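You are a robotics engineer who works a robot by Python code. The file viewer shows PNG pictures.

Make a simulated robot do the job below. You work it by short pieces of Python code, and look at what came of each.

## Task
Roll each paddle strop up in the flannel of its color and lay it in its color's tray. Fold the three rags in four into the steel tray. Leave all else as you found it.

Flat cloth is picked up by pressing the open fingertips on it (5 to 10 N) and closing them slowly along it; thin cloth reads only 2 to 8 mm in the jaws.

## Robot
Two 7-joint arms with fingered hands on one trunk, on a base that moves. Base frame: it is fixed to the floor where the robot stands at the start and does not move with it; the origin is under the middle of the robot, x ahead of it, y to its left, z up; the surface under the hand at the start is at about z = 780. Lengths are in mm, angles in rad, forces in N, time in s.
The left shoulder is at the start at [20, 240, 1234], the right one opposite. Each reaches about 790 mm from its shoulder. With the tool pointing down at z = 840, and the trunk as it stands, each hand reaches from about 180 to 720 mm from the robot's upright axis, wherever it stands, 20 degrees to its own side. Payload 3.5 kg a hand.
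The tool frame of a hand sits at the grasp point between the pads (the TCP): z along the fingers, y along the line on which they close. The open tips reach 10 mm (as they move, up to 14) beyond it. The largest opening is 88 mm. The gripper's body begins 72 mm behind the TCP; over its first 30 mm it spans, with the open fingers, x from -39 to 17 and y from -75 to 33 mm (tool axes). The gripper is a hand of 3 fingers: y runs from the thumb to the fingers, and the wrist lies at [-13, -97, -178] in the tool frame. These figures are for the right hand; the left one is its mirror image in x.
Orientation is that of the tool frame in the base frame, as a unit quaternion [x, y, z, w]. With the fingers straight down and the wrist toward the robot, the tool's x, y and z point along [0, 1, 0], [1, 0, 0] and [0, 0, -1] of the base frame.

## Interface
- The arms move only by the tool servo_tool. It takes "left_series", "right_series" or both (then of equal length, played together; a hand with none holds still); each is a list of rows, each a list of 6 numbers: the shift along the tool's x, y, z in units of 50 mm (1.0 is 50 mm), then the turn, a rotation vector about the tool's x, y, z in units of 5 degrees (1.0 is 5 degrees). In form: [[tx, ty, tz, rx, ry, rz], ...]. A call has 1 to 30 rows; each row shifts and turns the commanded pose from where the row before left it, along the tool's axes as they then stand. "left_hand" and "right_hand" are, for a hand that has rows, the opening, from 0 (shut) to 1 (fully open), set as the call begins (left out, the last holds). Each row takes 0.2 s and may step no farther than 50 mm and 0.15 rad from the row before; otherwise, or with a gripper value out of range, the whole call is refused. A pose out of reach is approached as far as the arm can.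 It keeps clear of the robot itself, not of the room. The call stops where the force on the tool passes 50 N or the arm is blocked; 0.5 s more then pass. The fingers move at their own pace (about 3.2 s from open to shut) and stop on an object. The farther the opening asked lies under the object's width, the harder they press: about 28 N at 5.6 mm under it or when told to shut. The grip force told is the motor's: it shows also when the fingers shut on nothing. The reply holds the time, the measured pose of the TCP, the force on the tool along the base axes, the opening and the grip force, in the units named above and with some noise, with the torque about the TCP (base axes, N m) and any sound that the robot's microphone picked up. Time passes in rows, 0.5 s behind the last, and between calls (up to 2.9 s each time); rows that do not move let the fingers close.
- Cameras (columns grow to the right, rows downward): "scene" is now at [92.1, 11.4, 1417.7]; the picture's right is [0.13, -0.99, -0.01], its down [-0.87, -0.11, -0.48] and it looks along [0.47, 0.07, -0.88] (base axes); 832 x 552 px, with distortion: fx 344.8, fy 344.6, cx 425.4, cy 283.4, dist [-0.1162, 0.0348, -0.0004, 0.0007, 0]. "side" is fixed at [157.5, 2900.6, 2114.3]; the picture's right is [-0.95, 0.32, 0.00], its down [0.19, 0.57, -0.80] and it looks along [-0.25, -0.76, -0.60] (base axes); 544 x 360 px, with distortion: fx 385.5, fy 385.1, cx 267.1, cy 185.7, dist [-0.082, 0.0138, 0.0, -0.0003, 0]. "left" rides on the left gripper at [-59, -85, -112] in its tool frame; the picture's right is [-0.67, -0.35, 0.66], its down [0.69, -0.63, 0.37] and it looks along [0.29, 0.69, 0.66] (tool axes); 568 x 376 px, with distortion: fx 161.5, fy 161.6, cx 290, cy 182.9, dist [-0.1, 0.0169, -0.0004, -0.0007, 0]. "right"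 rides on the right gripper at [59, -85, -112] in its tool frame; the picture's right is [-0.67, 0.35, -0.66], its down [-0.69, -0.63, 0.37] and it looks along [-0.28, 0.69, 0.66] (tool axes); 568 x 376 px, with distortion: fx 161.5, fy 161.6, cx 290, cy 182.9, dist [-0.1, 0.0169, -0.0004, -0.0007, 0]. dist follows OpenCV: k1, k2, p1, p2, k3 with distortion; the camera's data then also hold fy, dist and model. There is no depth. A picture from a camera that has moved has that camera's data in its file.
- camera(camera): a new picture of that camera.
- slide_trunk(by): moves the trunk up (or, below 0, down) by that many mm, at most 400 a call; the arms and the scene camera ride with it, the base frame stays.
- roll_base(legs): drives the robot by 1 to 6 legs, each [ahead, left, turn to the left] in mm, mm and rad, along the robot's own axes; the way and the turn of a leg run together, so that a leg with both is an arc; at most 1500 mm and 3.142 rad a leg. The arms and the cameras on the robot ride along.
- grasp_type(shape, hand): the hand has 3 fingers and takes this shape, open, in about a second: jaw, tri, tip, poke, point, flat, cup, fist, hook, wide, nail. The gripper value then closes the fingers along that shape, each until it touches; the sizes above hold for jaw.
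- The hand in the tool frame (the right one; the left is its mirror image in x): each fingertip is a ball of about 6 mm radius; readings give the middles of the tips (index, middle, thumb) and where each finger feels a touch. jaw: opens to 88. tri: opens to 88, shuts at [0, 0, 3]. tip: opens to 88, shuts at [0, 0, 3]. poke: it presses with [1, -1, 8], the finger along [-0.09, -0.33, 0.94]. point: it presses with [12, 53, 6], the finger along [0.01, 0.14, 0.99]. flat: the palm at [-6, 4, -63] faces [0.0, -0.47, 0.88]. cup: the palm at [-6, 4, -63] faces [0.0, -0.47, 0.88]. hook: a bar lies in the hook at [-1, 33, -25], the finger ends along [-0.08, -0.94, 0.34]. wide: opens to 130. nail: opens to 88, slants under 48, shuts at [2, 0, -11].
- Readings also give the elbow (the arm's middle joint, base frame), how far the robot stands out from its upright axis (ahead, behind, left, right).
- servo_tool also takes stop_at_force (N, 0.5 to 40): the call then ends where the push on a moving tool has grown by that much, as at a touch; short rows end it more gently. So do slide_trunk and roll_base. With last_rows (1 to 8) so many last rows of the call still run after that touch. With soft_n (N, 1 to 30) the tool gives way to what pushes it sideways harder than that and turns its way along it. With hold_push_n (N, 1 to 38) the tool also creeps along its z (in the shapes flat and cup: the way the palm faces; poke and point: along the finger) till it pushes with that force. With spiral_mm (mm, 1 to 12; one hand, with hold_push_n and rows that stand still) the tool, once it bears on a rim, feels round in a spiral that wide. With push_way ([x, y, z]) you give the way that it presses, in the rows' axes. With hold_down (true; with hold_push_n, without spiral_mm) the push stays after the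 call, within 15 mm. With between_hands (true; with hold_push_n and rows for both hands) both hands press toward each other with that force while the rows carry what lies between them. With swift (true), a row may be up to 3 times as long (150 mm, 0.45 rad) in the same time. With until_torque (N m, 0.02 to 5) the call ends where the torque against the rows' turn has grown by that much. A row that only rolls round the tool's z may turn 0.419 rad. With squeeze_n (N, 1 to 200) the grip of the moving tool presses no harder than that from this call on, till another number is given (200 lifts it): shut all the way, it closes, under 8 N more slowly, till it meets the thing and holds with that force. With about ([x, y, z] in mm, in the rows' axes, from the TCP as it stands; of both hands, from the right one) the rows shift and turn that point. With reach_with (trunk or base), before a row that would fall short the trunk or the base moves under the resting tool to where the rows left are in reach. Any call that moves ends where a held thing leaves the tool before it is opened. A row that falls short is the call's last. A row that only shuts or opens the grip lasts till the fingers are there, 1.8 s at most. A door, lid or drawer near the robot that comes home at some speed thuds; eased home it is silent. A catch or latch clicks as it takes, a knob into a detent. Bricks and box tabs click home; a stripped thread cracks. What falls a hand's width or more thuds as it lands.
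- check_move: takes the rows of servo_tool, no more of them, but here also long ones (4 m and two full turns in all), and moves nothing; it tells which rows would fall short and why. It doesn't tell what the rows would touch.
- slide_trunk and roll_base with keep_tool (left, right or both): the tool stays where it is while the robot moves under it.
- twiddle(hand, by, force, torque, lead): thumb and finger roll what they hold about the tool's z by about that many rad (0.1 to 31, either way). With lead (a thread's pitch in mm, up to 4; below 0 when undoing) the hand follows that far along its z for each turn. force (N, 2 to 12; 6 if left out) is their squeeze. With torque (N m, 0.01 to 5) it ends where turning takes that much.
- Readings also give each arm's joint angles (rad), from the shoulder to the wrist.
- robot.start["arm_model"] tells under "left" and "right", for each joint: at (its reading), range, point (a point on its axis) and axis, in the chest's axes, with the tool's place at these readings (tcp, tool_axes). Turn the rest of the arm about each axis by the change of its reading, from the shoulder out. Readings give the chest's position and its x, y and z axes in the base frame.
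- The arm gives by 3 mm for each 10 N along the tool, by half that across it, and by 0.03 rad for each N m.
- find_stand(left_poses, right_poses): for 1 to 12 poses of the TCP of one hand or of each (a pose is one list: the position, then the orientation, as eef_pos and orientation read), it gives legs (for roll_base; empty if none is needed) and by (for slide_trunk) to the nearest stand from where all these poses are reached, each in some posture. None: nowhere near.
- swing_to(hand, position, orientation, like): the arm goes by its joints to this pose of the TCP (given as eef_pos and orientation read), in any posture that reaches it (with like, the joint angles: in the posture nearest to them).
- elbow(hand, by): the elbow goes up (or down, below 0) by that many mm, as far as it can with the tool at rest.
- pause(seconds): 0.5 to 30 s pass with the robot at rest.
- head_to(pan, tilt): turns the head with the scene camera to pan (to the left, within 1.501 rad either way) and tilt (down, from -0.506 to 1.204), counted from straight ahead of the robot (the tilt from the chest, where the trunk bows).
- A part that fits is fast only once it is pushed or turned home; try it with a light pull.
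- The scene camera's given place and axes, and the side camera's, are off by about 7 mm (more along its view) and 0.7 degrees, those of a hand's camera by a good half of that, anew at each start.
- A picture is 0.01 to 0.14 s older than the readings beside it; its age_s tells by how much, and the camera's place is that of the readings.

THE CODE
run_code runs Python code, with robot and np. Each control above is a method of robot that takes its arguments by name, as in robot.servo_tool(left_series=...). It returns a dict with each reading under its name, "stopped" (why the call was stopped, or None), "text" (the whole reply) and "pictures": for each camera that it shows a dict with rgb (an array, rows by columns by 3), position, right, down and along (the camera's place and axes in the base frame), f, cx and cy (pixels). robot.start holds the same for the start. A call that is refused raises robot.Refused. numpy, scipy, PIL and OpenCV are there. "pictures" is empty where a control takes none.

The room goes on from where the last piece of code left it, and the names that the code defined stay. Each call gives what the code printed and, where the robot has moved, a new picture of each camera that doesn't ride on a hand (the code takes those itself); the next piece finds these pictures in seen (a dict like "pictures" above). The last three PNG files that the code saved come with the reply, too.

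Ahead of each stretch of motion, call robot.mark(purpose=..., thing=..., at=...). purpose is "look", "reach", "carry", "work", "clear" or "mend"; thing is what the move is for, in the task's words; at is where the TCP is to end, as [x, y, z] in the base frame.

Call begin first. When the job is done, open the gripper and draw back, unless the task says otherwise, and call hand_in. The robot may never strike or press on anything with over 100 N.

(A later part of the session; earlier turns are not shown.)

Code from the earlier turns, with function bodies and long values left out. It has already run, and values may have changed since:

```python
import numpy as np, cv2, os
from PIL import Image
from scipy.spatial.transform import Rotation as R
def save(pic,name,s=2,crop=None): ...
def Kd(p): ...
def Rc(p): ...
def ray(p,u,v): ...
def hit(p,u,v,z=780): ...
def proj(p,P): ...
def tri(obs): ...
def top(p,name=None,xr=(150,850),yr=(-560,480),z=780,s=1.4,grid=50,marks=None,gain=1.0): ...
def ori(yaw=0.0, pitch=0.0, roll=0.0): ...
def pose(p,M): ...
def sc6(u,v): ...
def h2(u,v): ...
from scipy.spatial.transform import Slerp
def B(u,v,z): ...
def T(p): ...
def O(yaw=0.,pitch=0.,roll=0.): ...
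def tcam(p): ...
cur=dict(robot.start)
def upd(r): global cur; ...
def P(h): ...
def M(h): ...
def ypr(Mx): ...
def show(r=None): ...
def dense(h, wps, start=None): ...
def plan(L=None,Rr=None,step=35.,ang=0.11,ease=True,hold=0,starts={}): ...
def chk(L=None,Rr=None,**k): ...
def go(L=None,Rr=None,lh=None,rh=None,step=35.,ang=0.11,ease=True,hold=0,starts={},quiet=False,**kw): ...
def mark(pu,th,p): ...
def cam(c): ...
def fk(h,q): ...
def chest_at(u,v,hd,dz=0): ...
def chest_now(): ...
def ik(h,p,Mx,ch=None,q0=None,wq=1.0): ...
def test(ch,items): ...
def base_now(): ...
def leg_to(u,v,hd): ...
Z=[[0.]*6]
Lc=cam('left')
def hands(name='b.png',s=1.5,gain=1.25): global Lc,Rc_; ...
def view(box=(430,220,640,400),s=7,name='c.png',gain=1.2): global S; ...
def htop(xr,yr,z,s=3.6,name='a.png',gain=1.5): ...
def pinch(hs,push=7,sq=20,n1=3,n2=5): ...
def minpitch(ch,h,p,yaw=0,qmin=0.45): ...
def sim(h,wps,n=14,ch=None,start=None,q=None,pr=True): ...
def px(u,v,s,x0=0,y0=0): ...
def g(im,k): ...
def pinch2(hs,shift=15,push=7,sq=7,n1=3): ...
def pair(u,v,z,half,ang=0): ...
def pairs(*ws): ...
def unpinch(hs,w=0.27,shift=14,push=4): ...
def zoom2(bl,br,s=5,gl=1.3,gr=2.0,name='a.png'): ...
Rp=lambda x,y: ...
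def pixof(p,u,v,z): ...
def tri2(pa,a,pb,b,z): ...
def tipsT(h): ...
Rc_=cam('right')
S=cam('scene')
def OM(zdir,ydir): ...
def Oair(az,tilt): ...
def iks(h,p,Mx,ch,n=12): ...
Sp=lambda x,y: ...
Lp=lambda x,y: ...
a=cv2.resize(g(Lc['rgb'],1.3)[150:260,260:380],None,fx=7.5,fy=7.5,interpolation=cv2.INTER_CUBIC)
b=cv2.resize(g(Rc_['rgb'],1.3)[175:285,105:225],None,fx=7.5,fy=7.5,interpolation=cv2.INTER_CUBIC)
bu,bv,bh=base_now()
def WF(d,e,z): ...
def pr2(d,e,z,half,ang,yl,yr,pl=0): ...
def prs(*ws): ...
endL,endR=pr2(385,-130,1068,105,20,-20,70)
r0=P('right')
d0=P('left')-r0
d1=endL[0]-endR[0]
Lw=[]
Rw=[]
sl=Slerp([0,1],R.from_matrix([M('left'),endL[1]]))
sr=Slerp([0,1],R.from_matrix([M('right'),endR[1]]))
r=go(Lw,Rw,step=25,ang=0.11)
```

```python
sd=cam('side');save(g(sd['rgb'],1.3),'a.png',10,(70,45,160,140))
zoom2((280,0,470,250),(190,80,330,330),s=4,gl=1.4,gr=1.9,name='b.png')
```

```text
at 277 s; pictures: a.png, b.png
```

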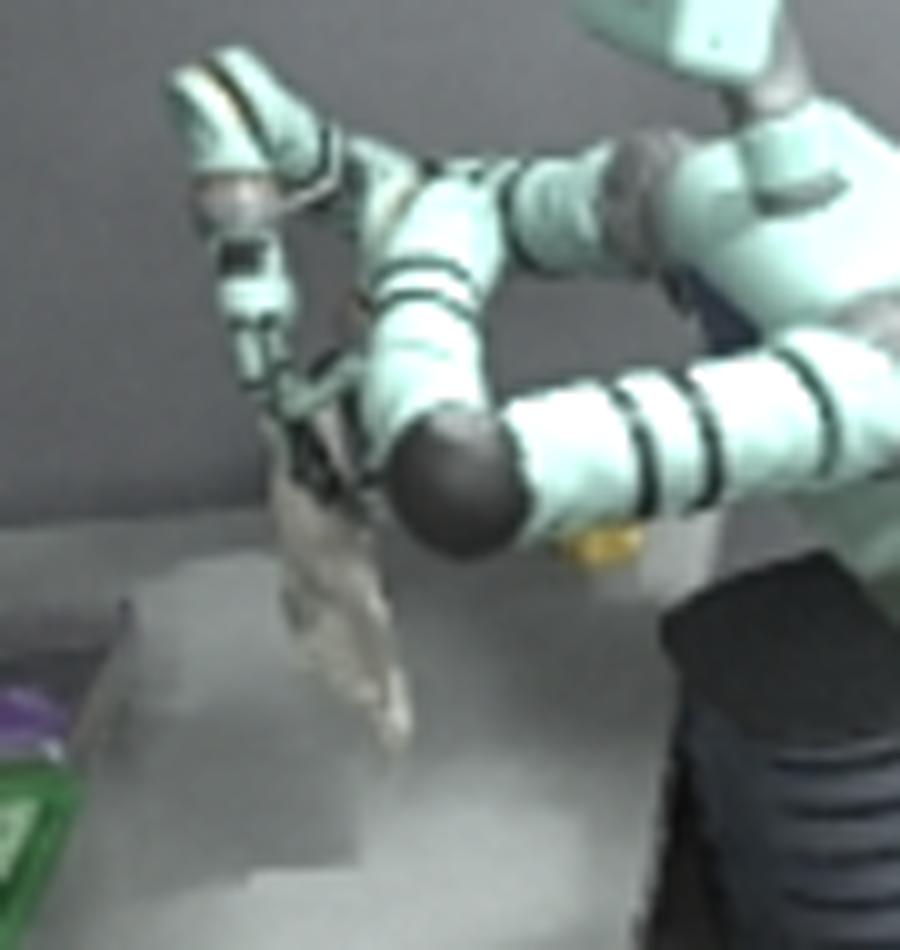

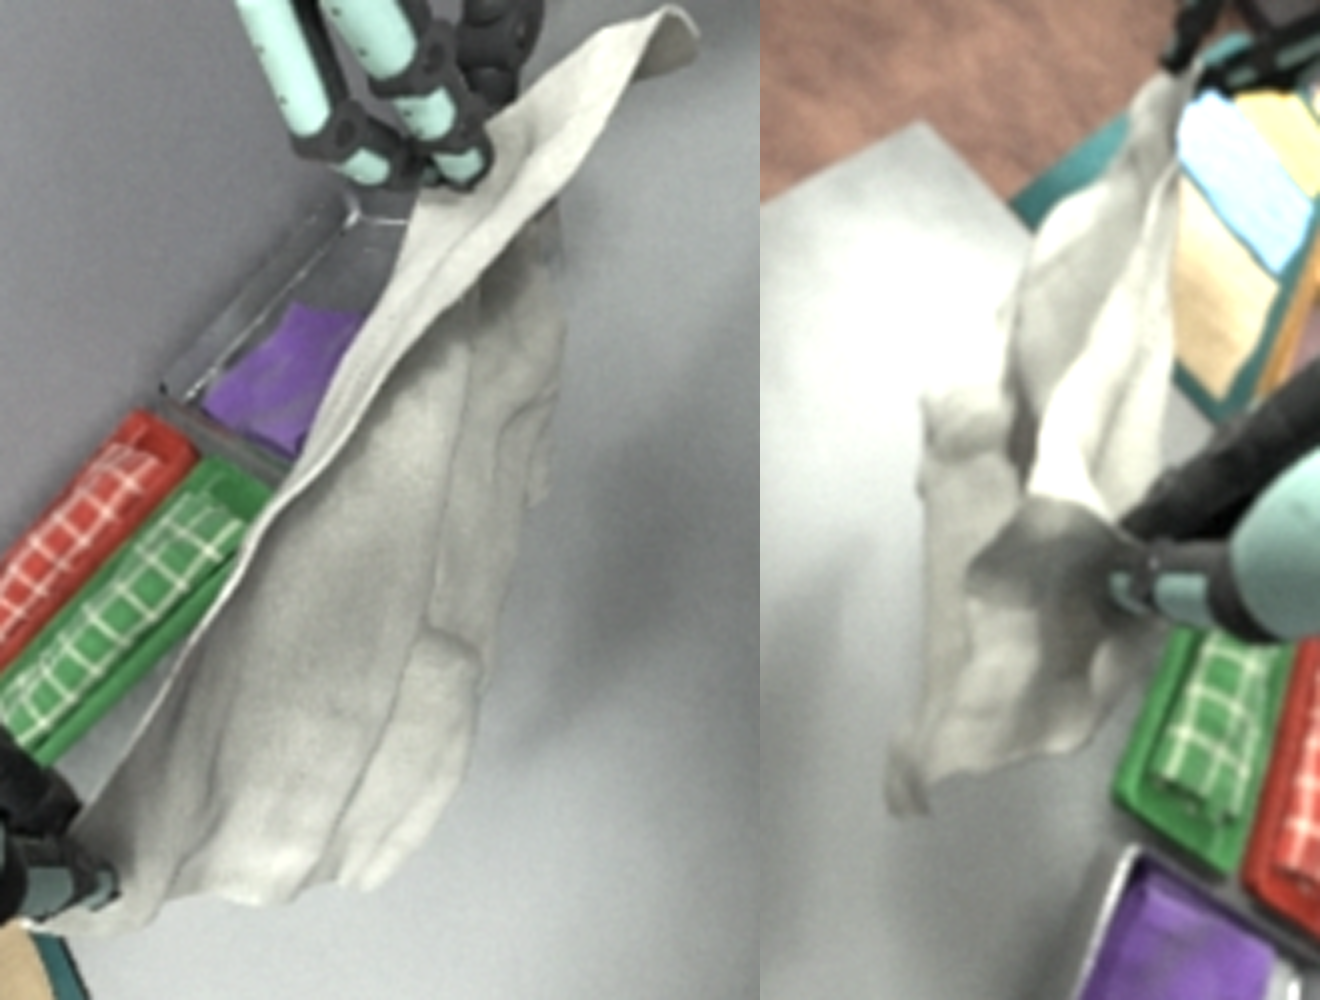

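```python
print('G',tri([(S,380+405/3.5,90+575/3.5),(Lc,280+372/4,888/4)]),tri([(S,380+405/3.5,90+575/3.5),(sd,70+39.5,45+75.5)]))
print('G2',tri([(S,380+520/3.5,90+612/3.5),(sd,70+39.5,45+75.5)]),tri([(S,380+520/3.5,90+612/3.5),(Rc_,190+(922-760)/4,80+400/4)]))
print('F',tri([(S,380+905/3.5,90+605/3.5),(Rc_,190+(905-760)/4,80+815/4)]),tri([(S,380+905/3.5,90+605/3.5),(Lc,280+535/4,500/4)]))
print('K',tri([(S,380+1243/3.5,90+468/3.5),(Lc,280+695/4,60/4)]),'E',tri([(S,380+318/3.5,90+210/3.5),(Lc,280+25/4,928/4)]))
```

```text
G (array([413.1, 274.7, 867.5]), [0.23833379714172373, 0.23833379714170508]) (array([417.1, 276. , 854.2]), [3.1575706850845315, 3.157570685084483])
G2 (array([433.3, 225. , 832. ]), [7.528484948615295, 7.528484948615518]) (array([421.7, 225.6, 866.9]), [0.26056894067666153, 0.26056894067681097])
F (array([552.9,  63.3, 814.3]), [3.612479894262933, 3.612479894262817]) (array([519.8,  76. , 847.6]), [3.5310052697018506, 3.5310052697017373])
K (array([ 450.6,   71.3, 1053.1]), [2.3616742307839074, 2.361674230783975]) E (array([ 396.1,  328.3, 1060.5]), [1.6868585871520005, 1.686858587151734])
at 277 s; pictures: none, as the robot has not moved
```

```python
Lw,Rw=prs((386,-130,1030,104.5,20,-20,70),(422,-130,998,104.5,20,-18,72),(465,-130,958,104.5,20,-15,76),(505,-130,915,104.5,20,-12,80))
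mark('work','white rag',Lw[-1][0])
r=go(Lw,Rw,step=24)
hands('b.png',gain=1.1);view(box=(420,120,760,380),s=3.8,name='c.png',gain=1.1)
```

```text
L p [512.2 350.7 915.1] ypr [ 8.1  0.2 -0. ] F [-0.  -1.4 -0.3] w 0.0 gf 7.8 elb [ 251.  585. 1057.] q [1.314, 0.522, -1.075, 1.808, 1.241, -1.799, 1.751]
R p [582.7 154.8 914.6] ypr [100.   -0.3   0.1] F [-1.9 -1.7  1. ] w 0.0 gf 7.9 elb [ 422. -124.  981.] q [0.726, 0.806, -0.192, 1.702, 2.066, -1.937, -0.12]
t 279.1 base [ 31.4 178.6] 22.7 trunk [-219.0, 236.0]
at 279 s; pictures: scene, side, b.png, c.png
```

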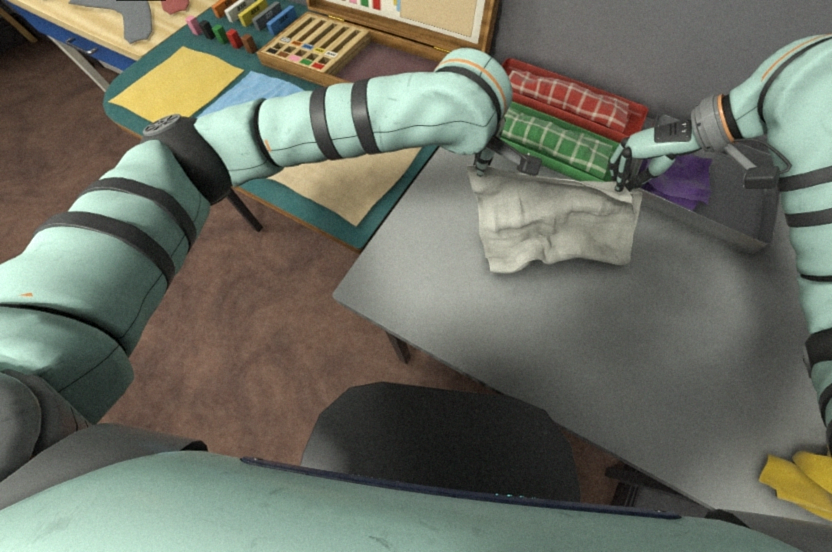

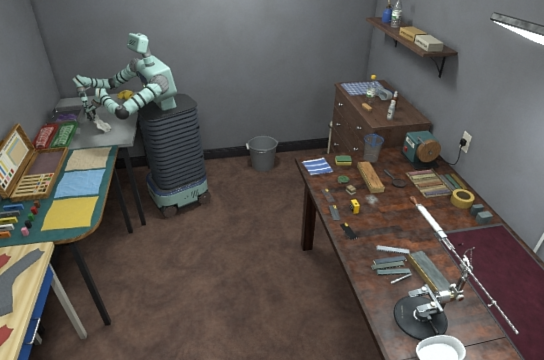

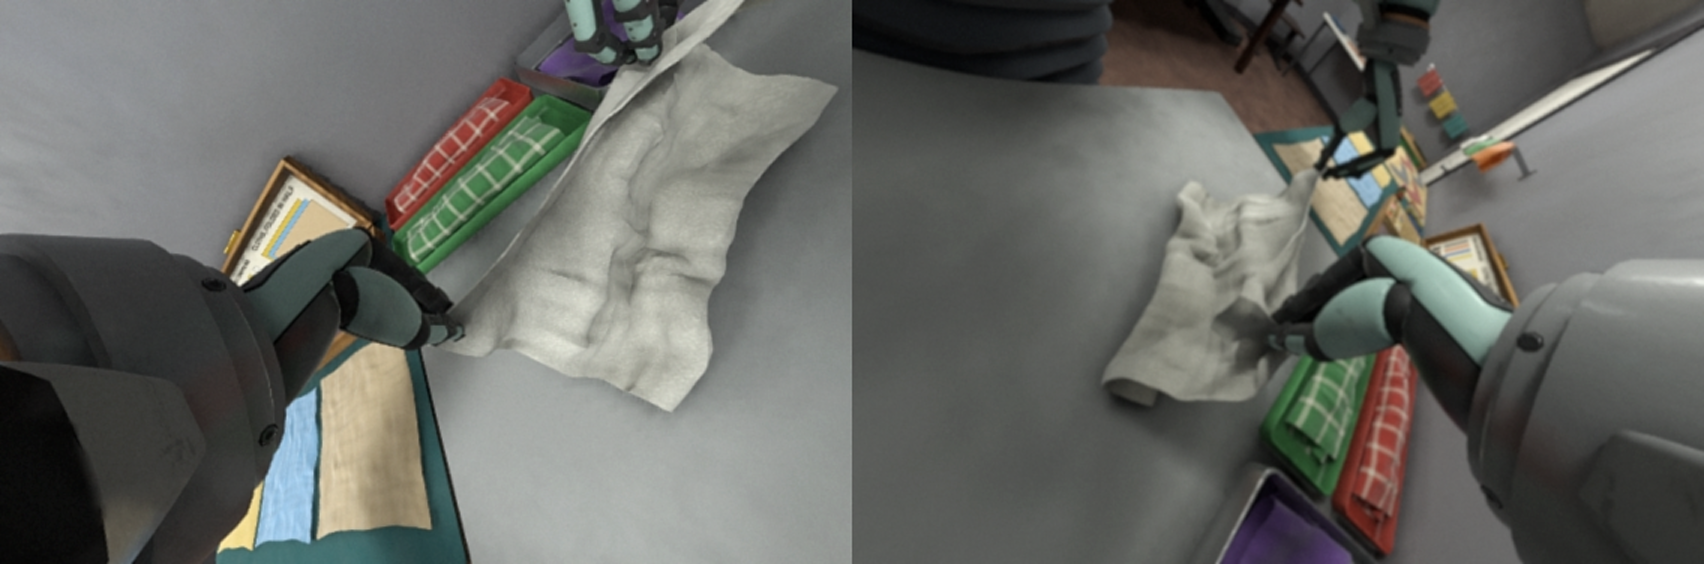

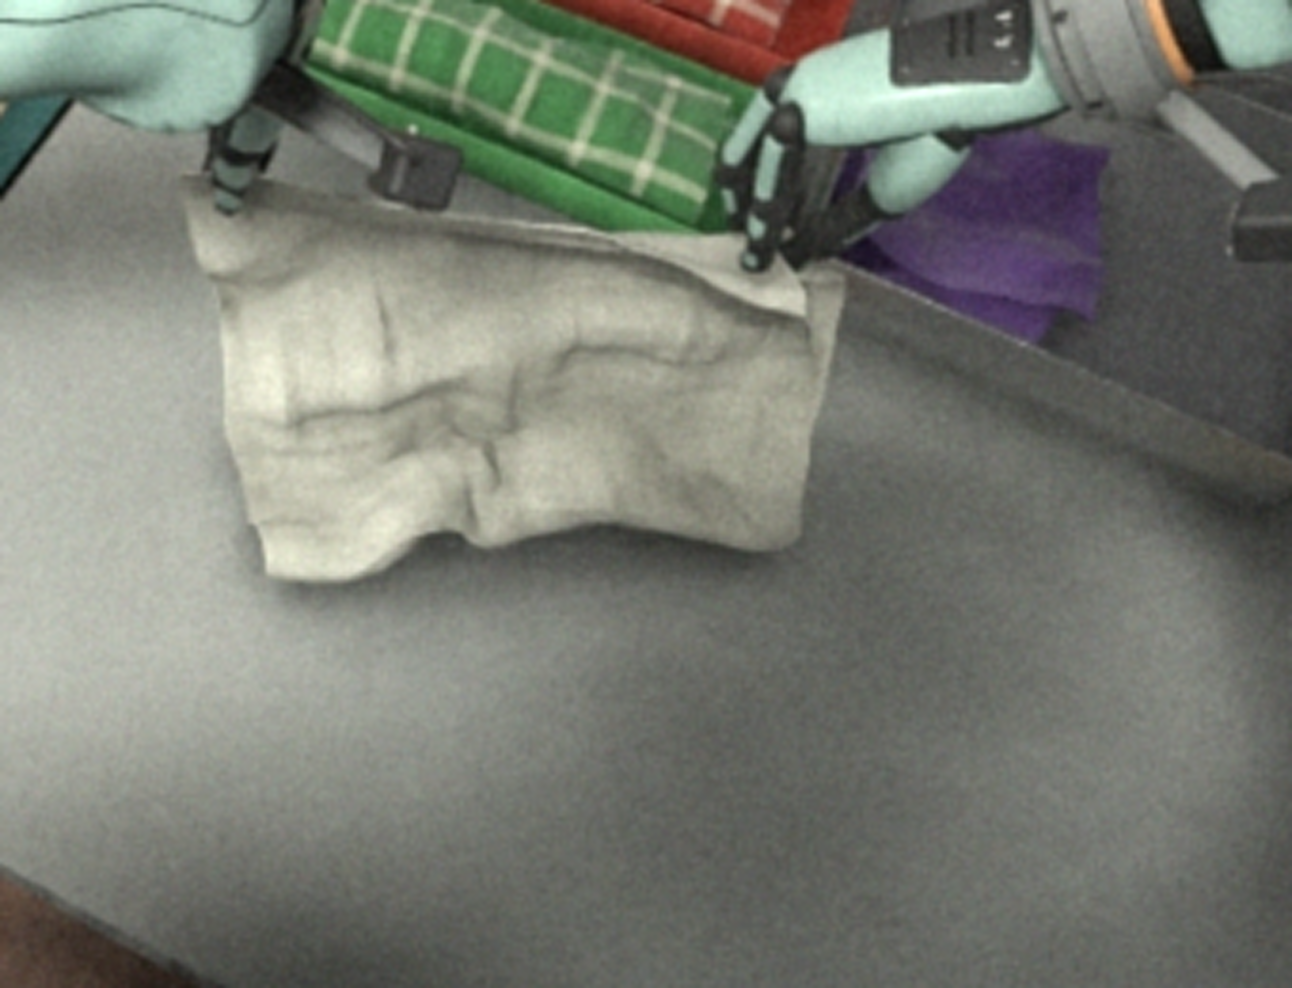

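```python
save(g(Rc_['rgb'],1.9),'a.png',7,(150,105,320,290))
save(g(Lc['rgb'],1.3),'b.png',4,(280,0,568,290))
top(S,'c.png',xr=(400,680),yr=(60,400),z=790,s=3.5,grid=20,gain=1.3);
```

```text
at 279 s; pictures: a.png, b.png, c.png
```

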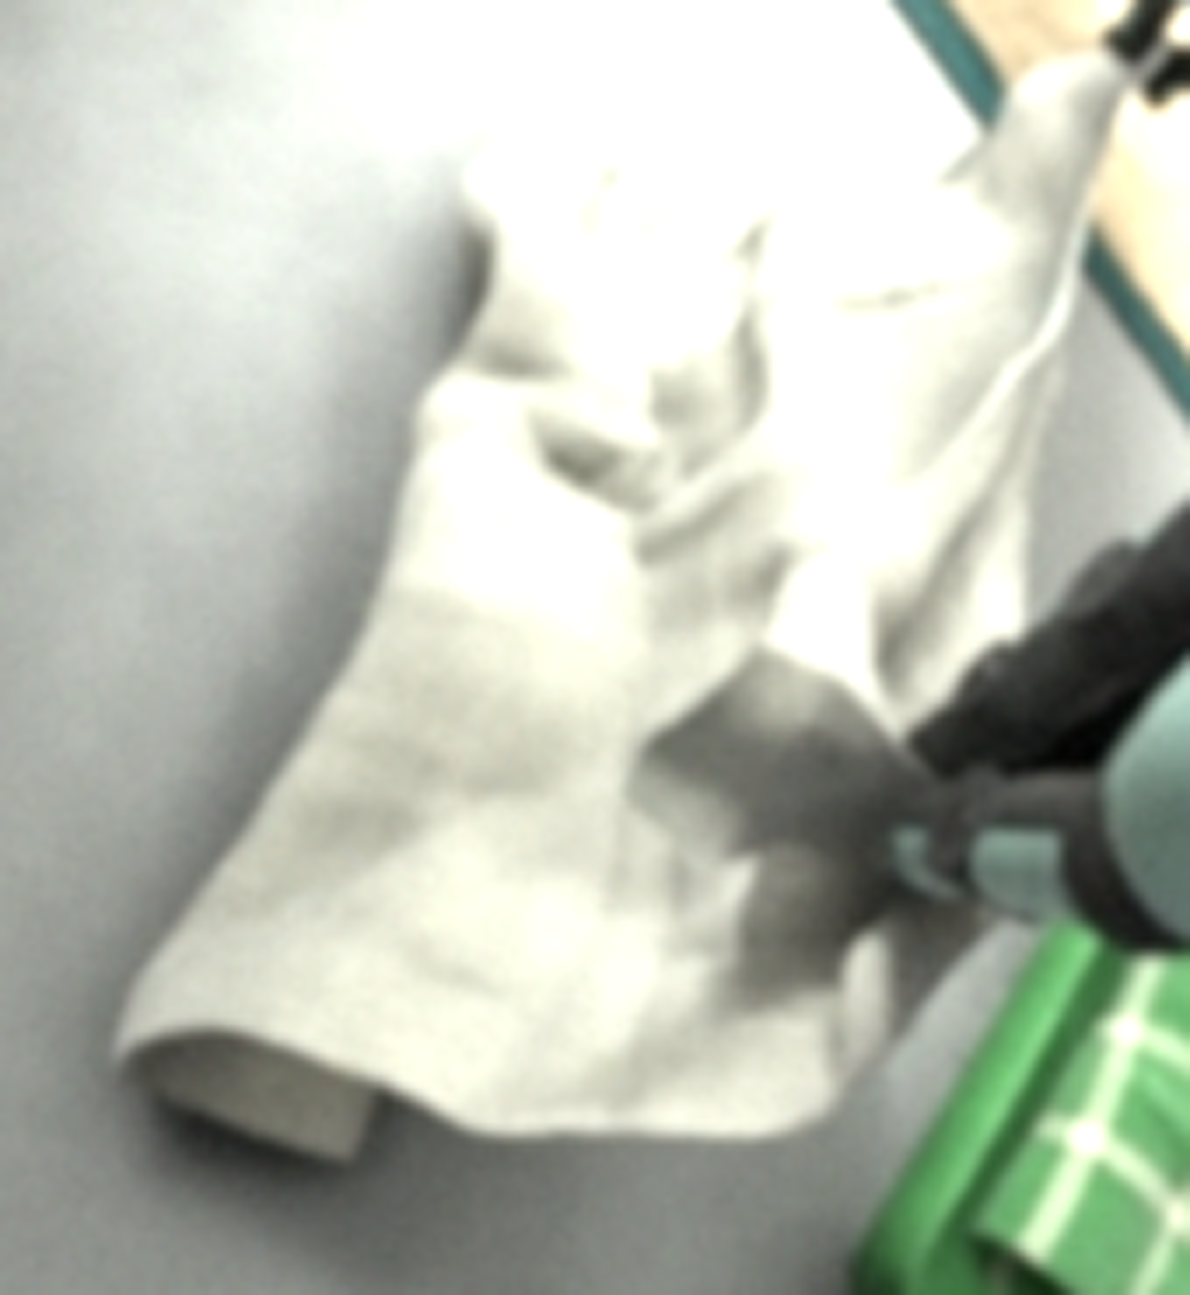

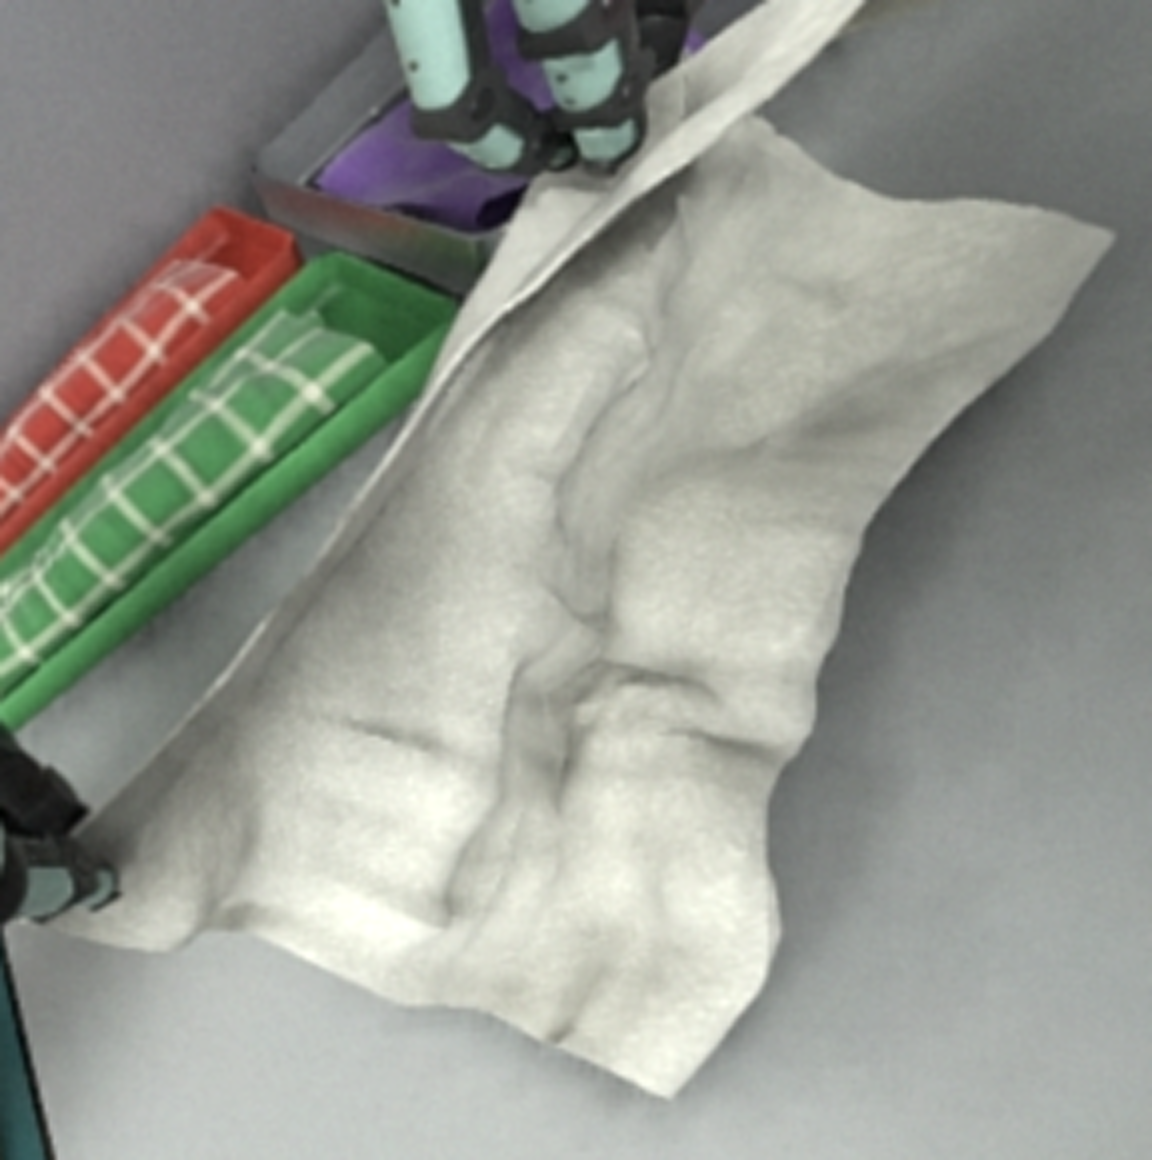

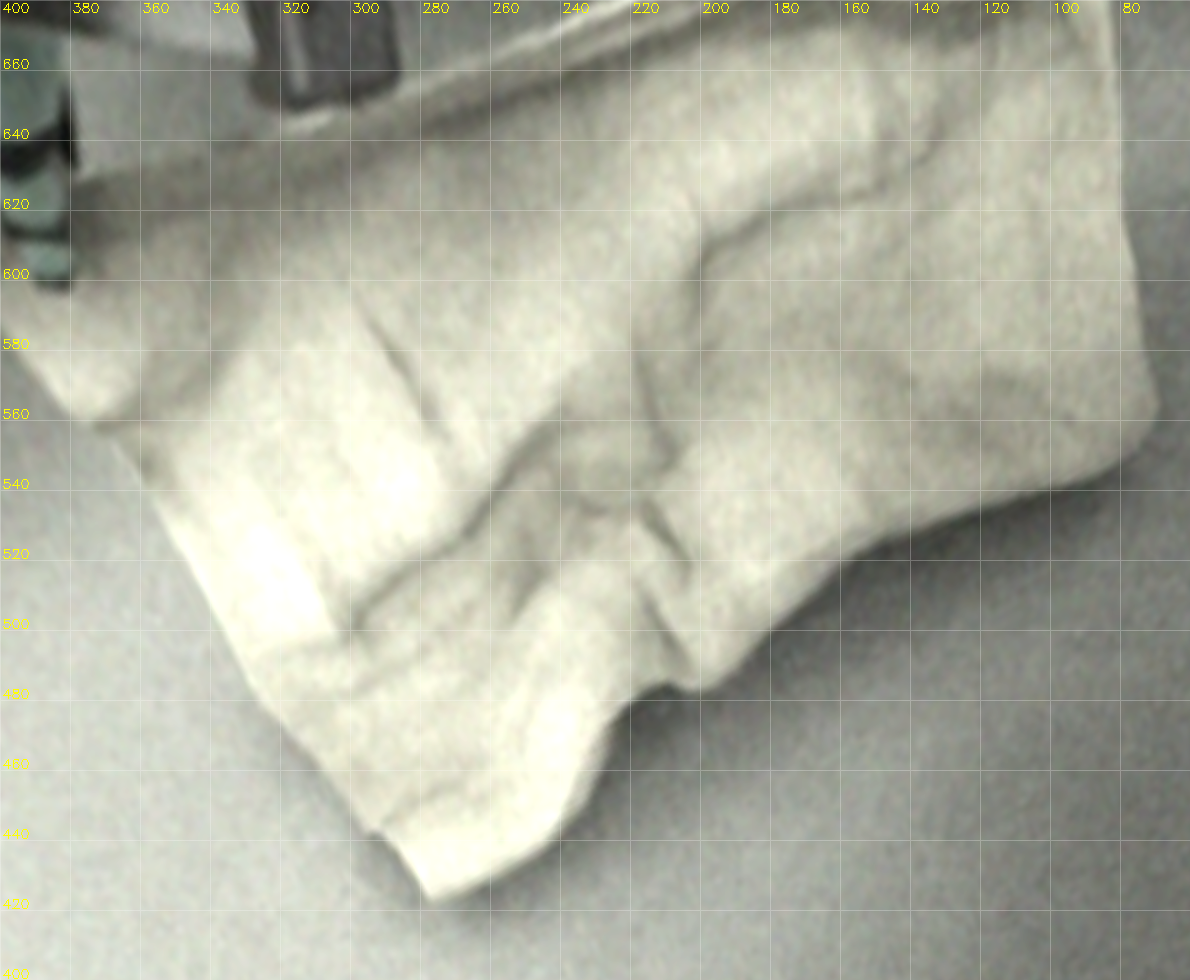

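```python
def pr2(d,e,z,half,ang,yl,yr,rr=0,pl=0):
    c=WF(d,e,z);ev=np.array([-np.sin(np.radians(ang)),np.cos(np.radians(ang)),0])
    return (c+half*ev,O(ang+yl,pl)),(c-half*ev,O(ang+yr,0,rr))
Lw,Rw=prs((515,-125,990,104.5,20,-14,76),(525,-120,1066,104.5,20,-18,72))
L2,R2=prs((495,-120,1025,104.5,20,-18,72,6),(430,-120,970,104.5,20,-16,72,18),(368,-120,915,104.5,20,-14,72,30),(440,-120,805,104.5,20,-10,72,30))
print(chk(Lw+L2,Rw+R2))
mark('mend','white rag',Lw[-1][0])
r=go(Lw,Rw,step=30)
hands('b.png',gain=1.1);view(box=(420,30,832,300),s=3.2,name='c.png',gain=1.1);sd=cam('side');save(g(sd['rgb'],1.3),'a.png',10,(60,45,150,140))
```

```text
every row is in reach
left fingertips at the last pose, as now bent (base frame): [[492.0, 270.0, 801.0], [489.0, 283.0, 802.0], [480.0, 273.0, 801.0]]
right fingertips at the last pose, as now bent (base frame): [[528.0, 73.0, 804.0], [539.0, 70.0, 797.0], [532.0, 61.0, 802.0]]
L p [ 527.1  369.7 1066.3] ypr [ 1.9 -0.2 -0.1] F [-0.7 -2.6 -1. ] w 0.0 gf 8.1 elb [ 263.  593. 1147.] q [1.569, 0.609, -0.885, 1.73, 1.639, -1.92, 1.578]
R p [ 597.4  170.9 1066.3] ypr [92.1  0.2  0. ] F [-1.9 -0.4 -1.4] w 0.0 gf 7.6 elb [ 469. -115. 1081.] q [1.082, 0.972, -0.269, 1.66, 2.288, -2.011, 0.23]
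t 281.0 base [ 31.4 178.6] 22.7 trunk [-219.0, 236.0]
at 283 s; pictures: scene, side, b.png, c.png, a.png
```

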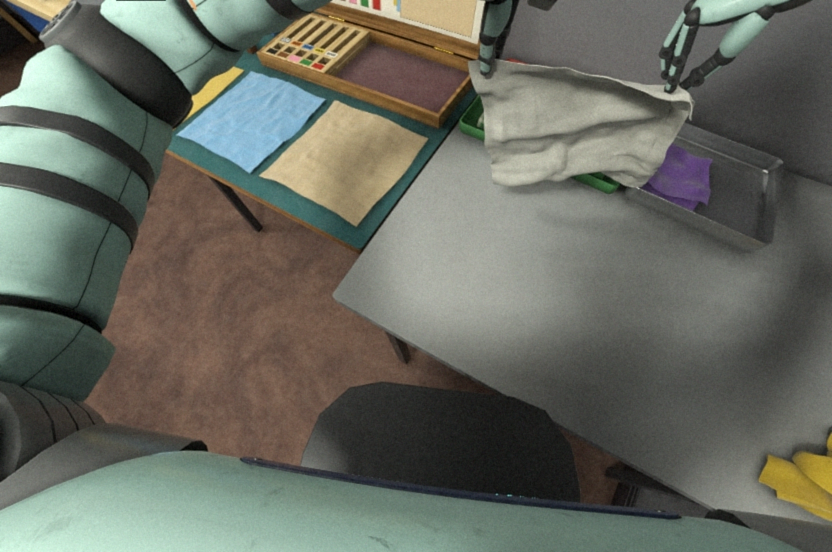

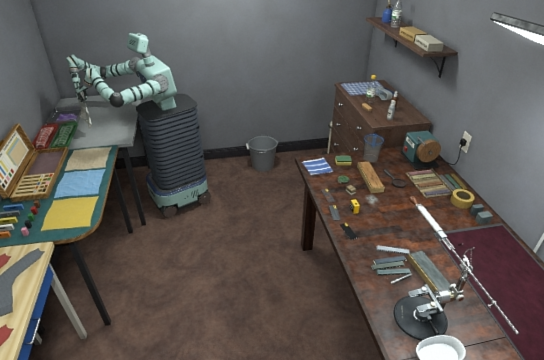

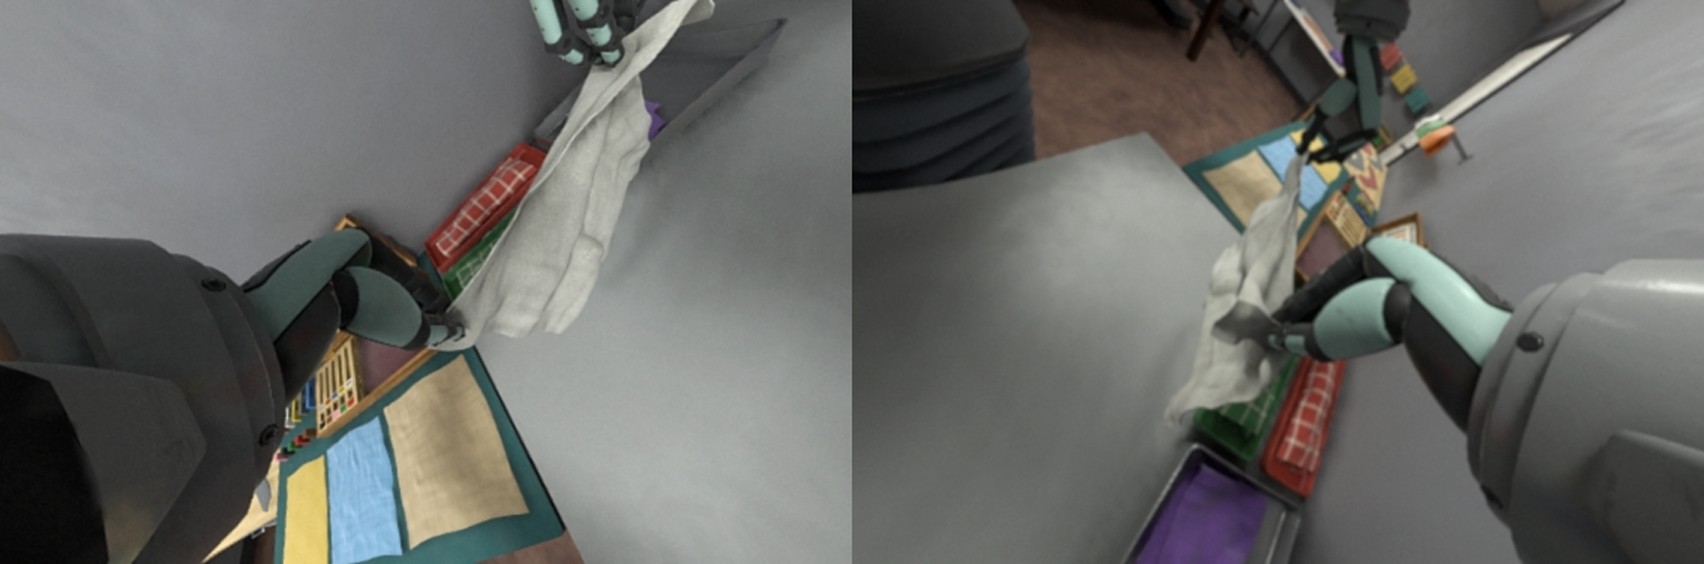

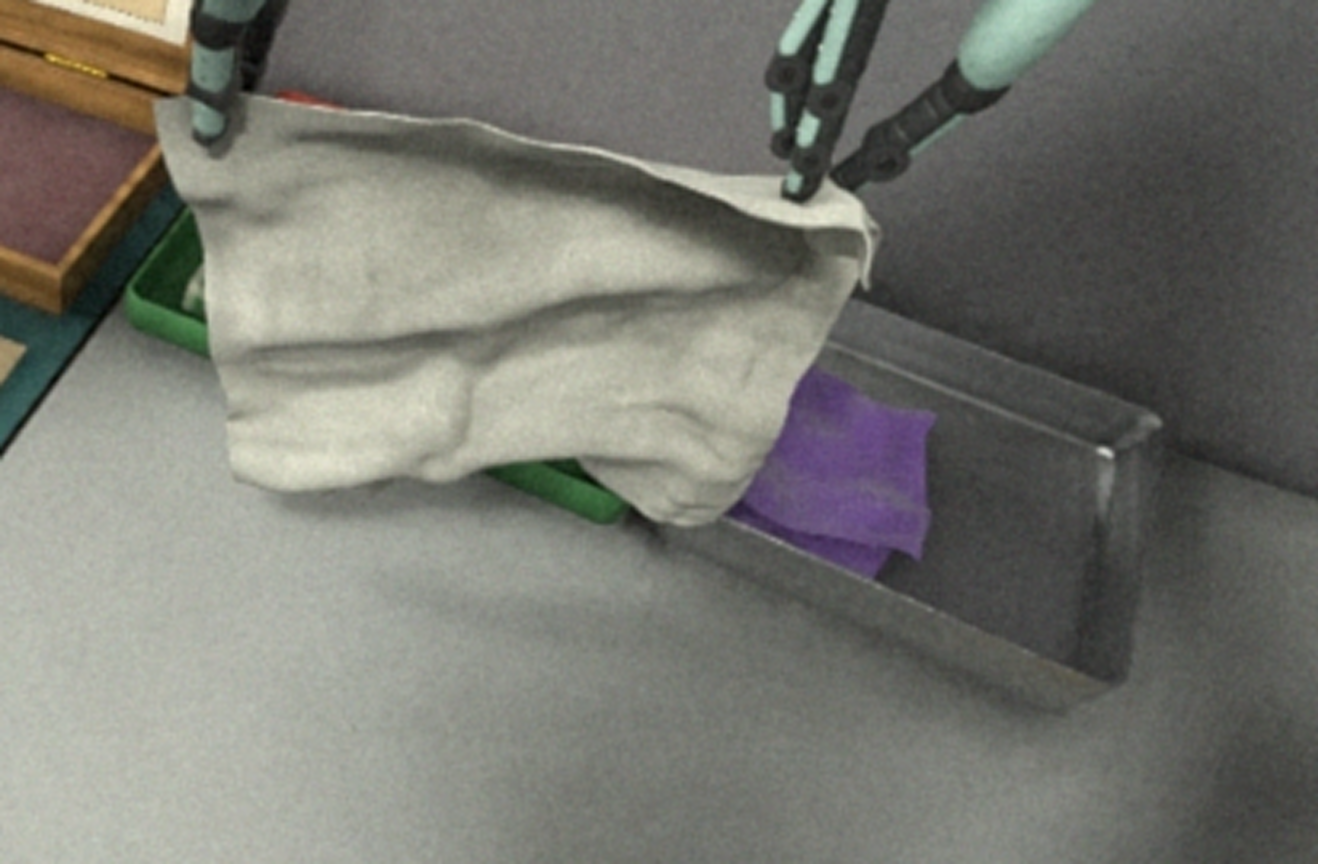

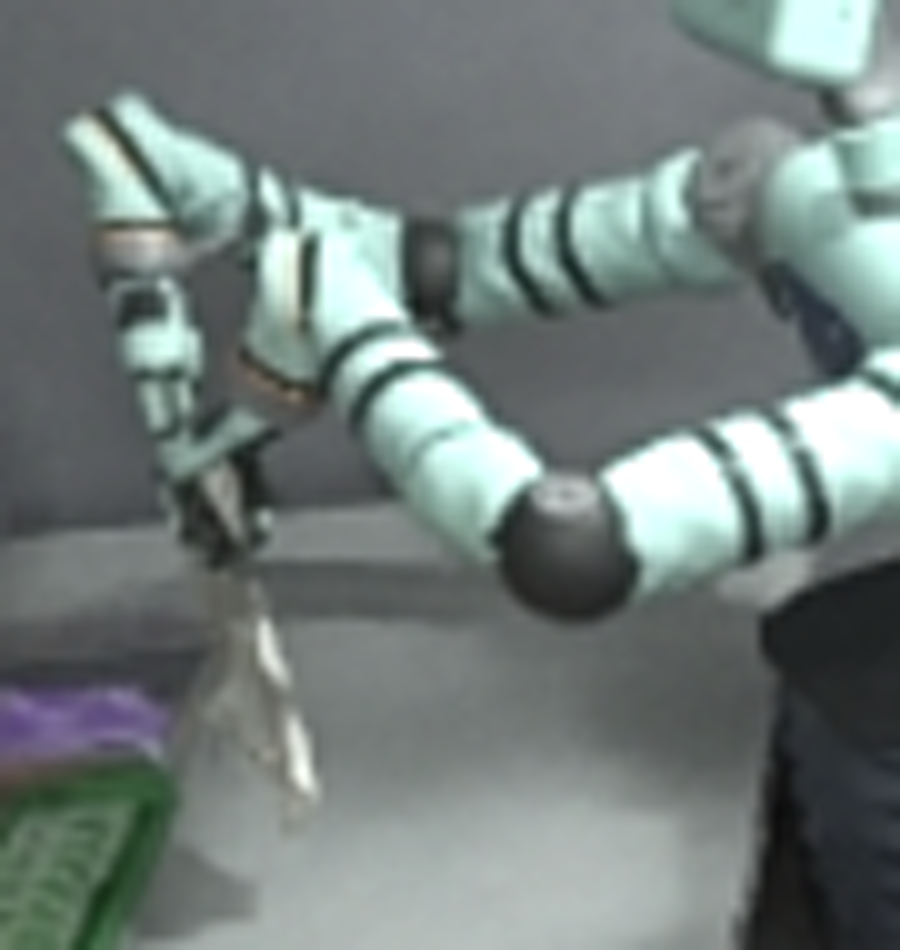

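```python
mark('work','white rag',L2[2][0])
r=go(L2[:3],R2[:3],step=24)
hands('b.png',gain=1.1);view(box=(400,150,740,400),s=3.8,name='c.png',gain=1.1);sd=cam('side');save(g(sd['rgb'],1.3),'a.png',10,(70,65,160,150))
```

```text
L p [381.4 307.1 913.8] ypr [6.1 0.2 0. ] F [ 0.4 -0.7  1.2] w 0.0 gf 8.2 elb [ 249.  594. 1067.] q [1.349, 0.565, -1.25, 2.288, 1.4, -2.131, 2.309]
R p [453.3 111.8 914.6] ypr [91.9  0.2 29.8] F [ 3.2 -0.6  0.9] w 0.0 gf 8.3 elb [ 378. -197.  987.] q [0.478, 0.993, -0.201, 1.948, 2.44, -1.871, 0.265]
t 285.6 base [ 31.4 178.6] 22.7 trunk [-219.0, 236.0]
at 286 s; pictures: scene, side, b.png, c.png, a.png
```

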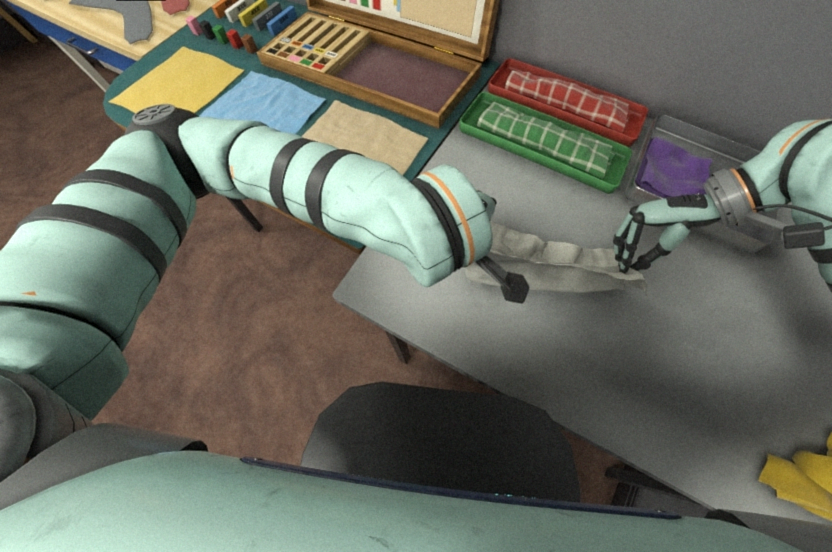

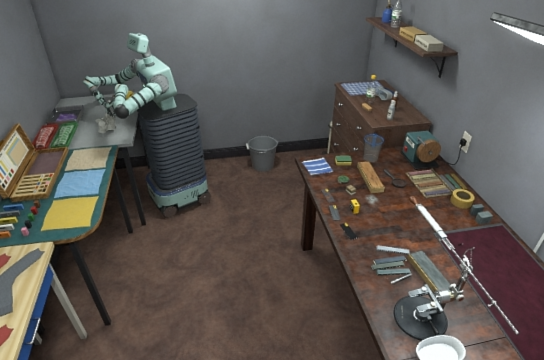

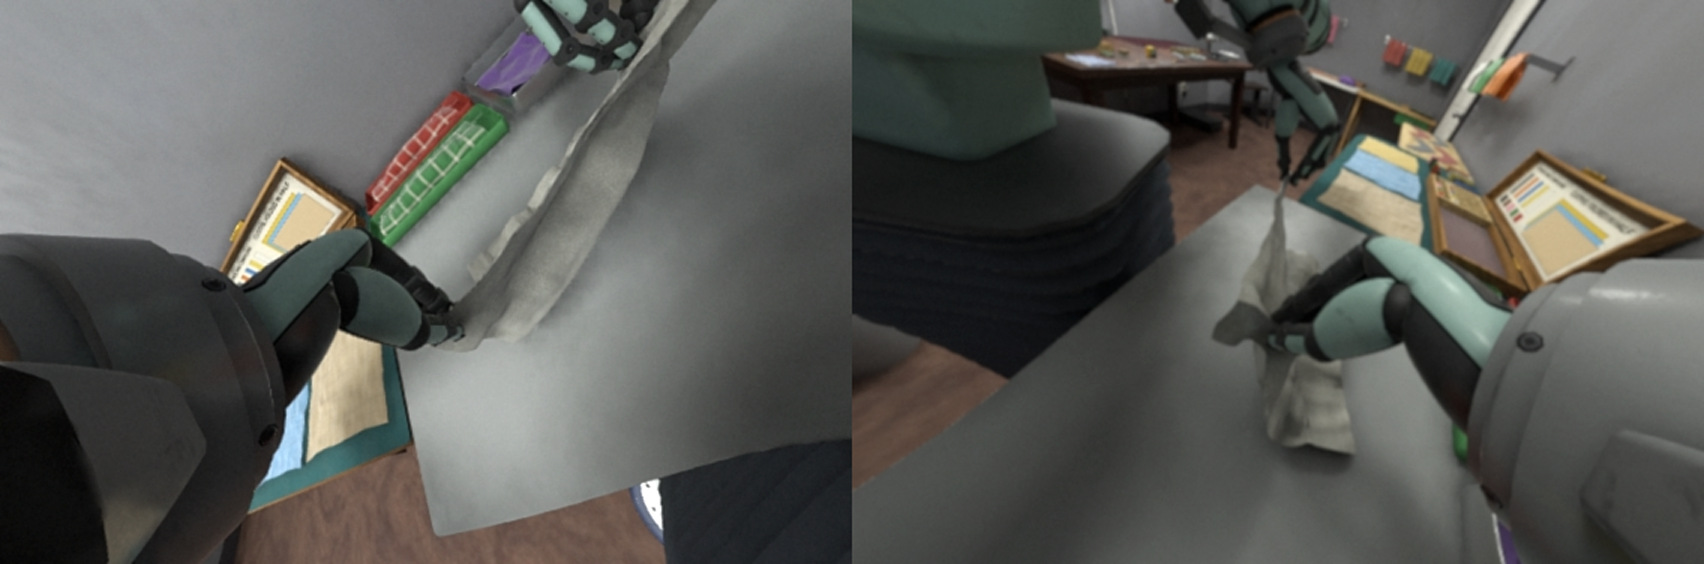

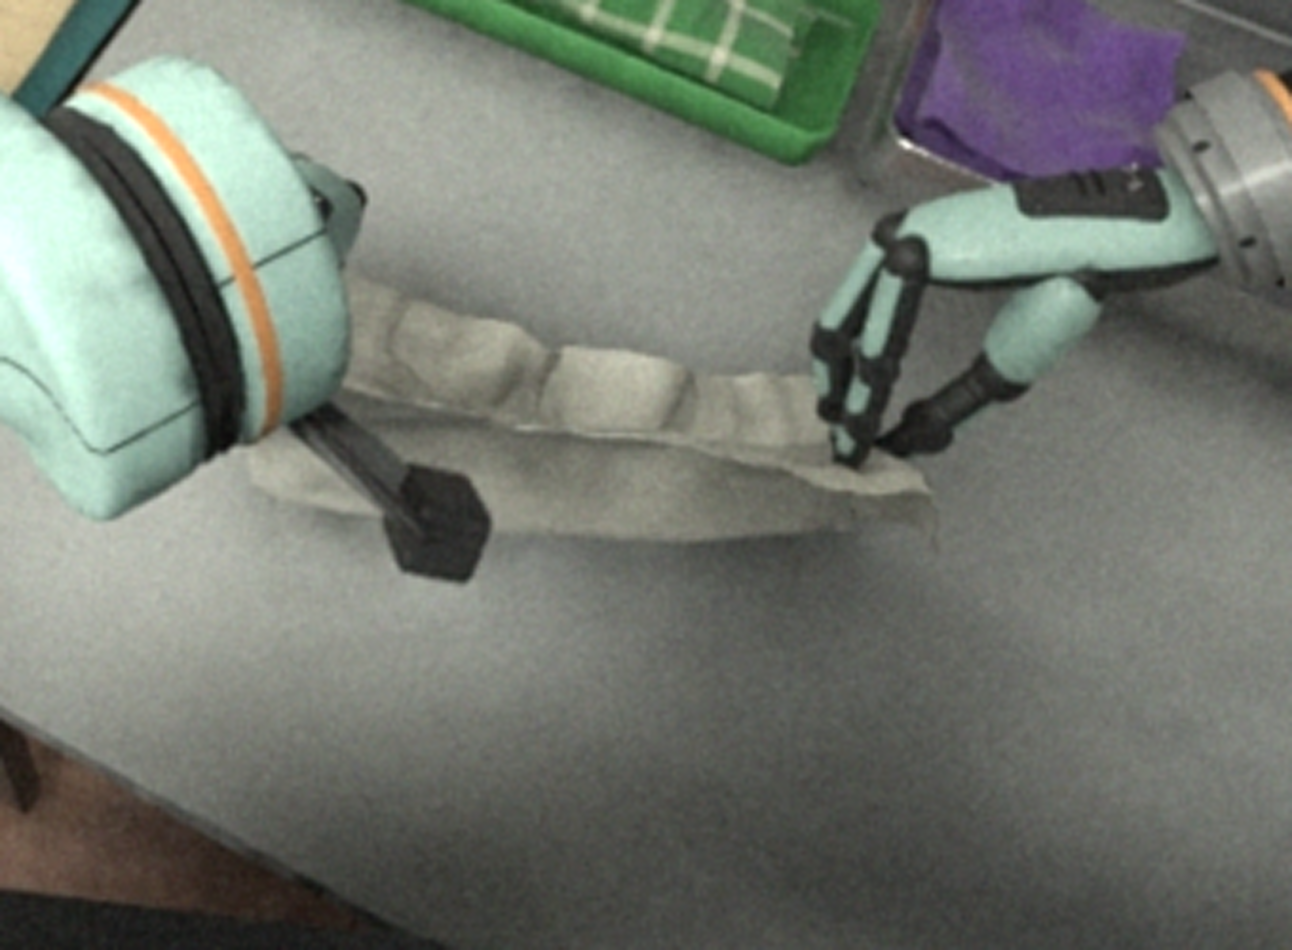

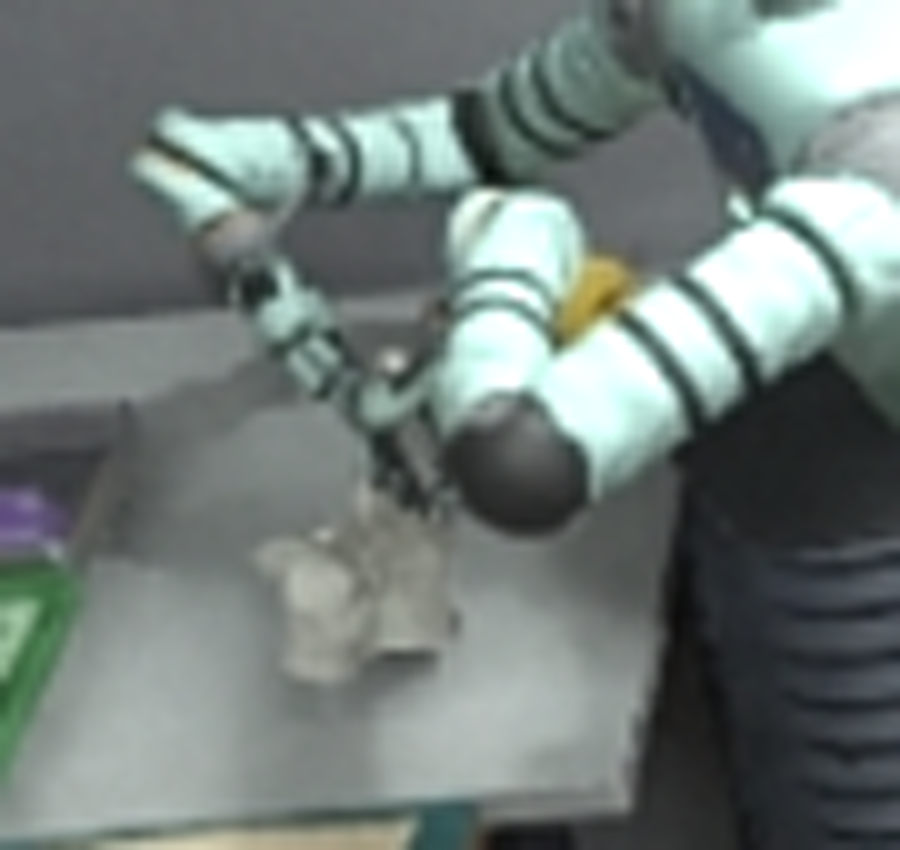

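```python
def DE(p):
    a=np.radians(bh);x=p[0]-bu;y=p[1]-bv;return np.array([x*np.cos(a)+y*np.sin(a),-x*np.sin(a)+y*np.cos(a),p[2]]).round()
zoom2((280,60,460,240),(230,150,370,330),s=5,gl=1.3,gr=1.7,name='b.png')
for z in (783,795):
    G=hit(Lc,468/1.5,268/1.5,z);F=hit(Rc_,503/1.5,453/1.5,z);print(z,G,DE(G),F,DE(F))
print(DE(P('left')),DE(P('right')))
for q in [(350,283),(400,298),(515,325),(560,348),(660,358),(760,375),(810,378)]:
    print(DE(hit(S,400+q[0]/3.8,150+q[1]/3.8,795)))
top(S,'c.png',xr=(380,620),yr=(60,400),z=792,s=3.5,grid=20,gain=1.3);
```

```text
783 [514.1 319.8 783. ] [500. -56. 783.] [573.5  98.4 783. ] [ 469. -283.  783.]
795 [503.6 315.8 795. ] [489. -55. 795.] [568.2  95.  795. ] [ 463. -284.  795.]
[373. -16. 914.] [ 364. -224.  915.]
[489. -59. 795.]
[483. -83. 795.]
[ 475. -137.  795.]
[ 465. -157.  795.]
[ 466. -204.  795.]
[ 463. -251.  795.]
[ 464. -275.  795.]
at 286 s; pictures: b.png, c.png
```

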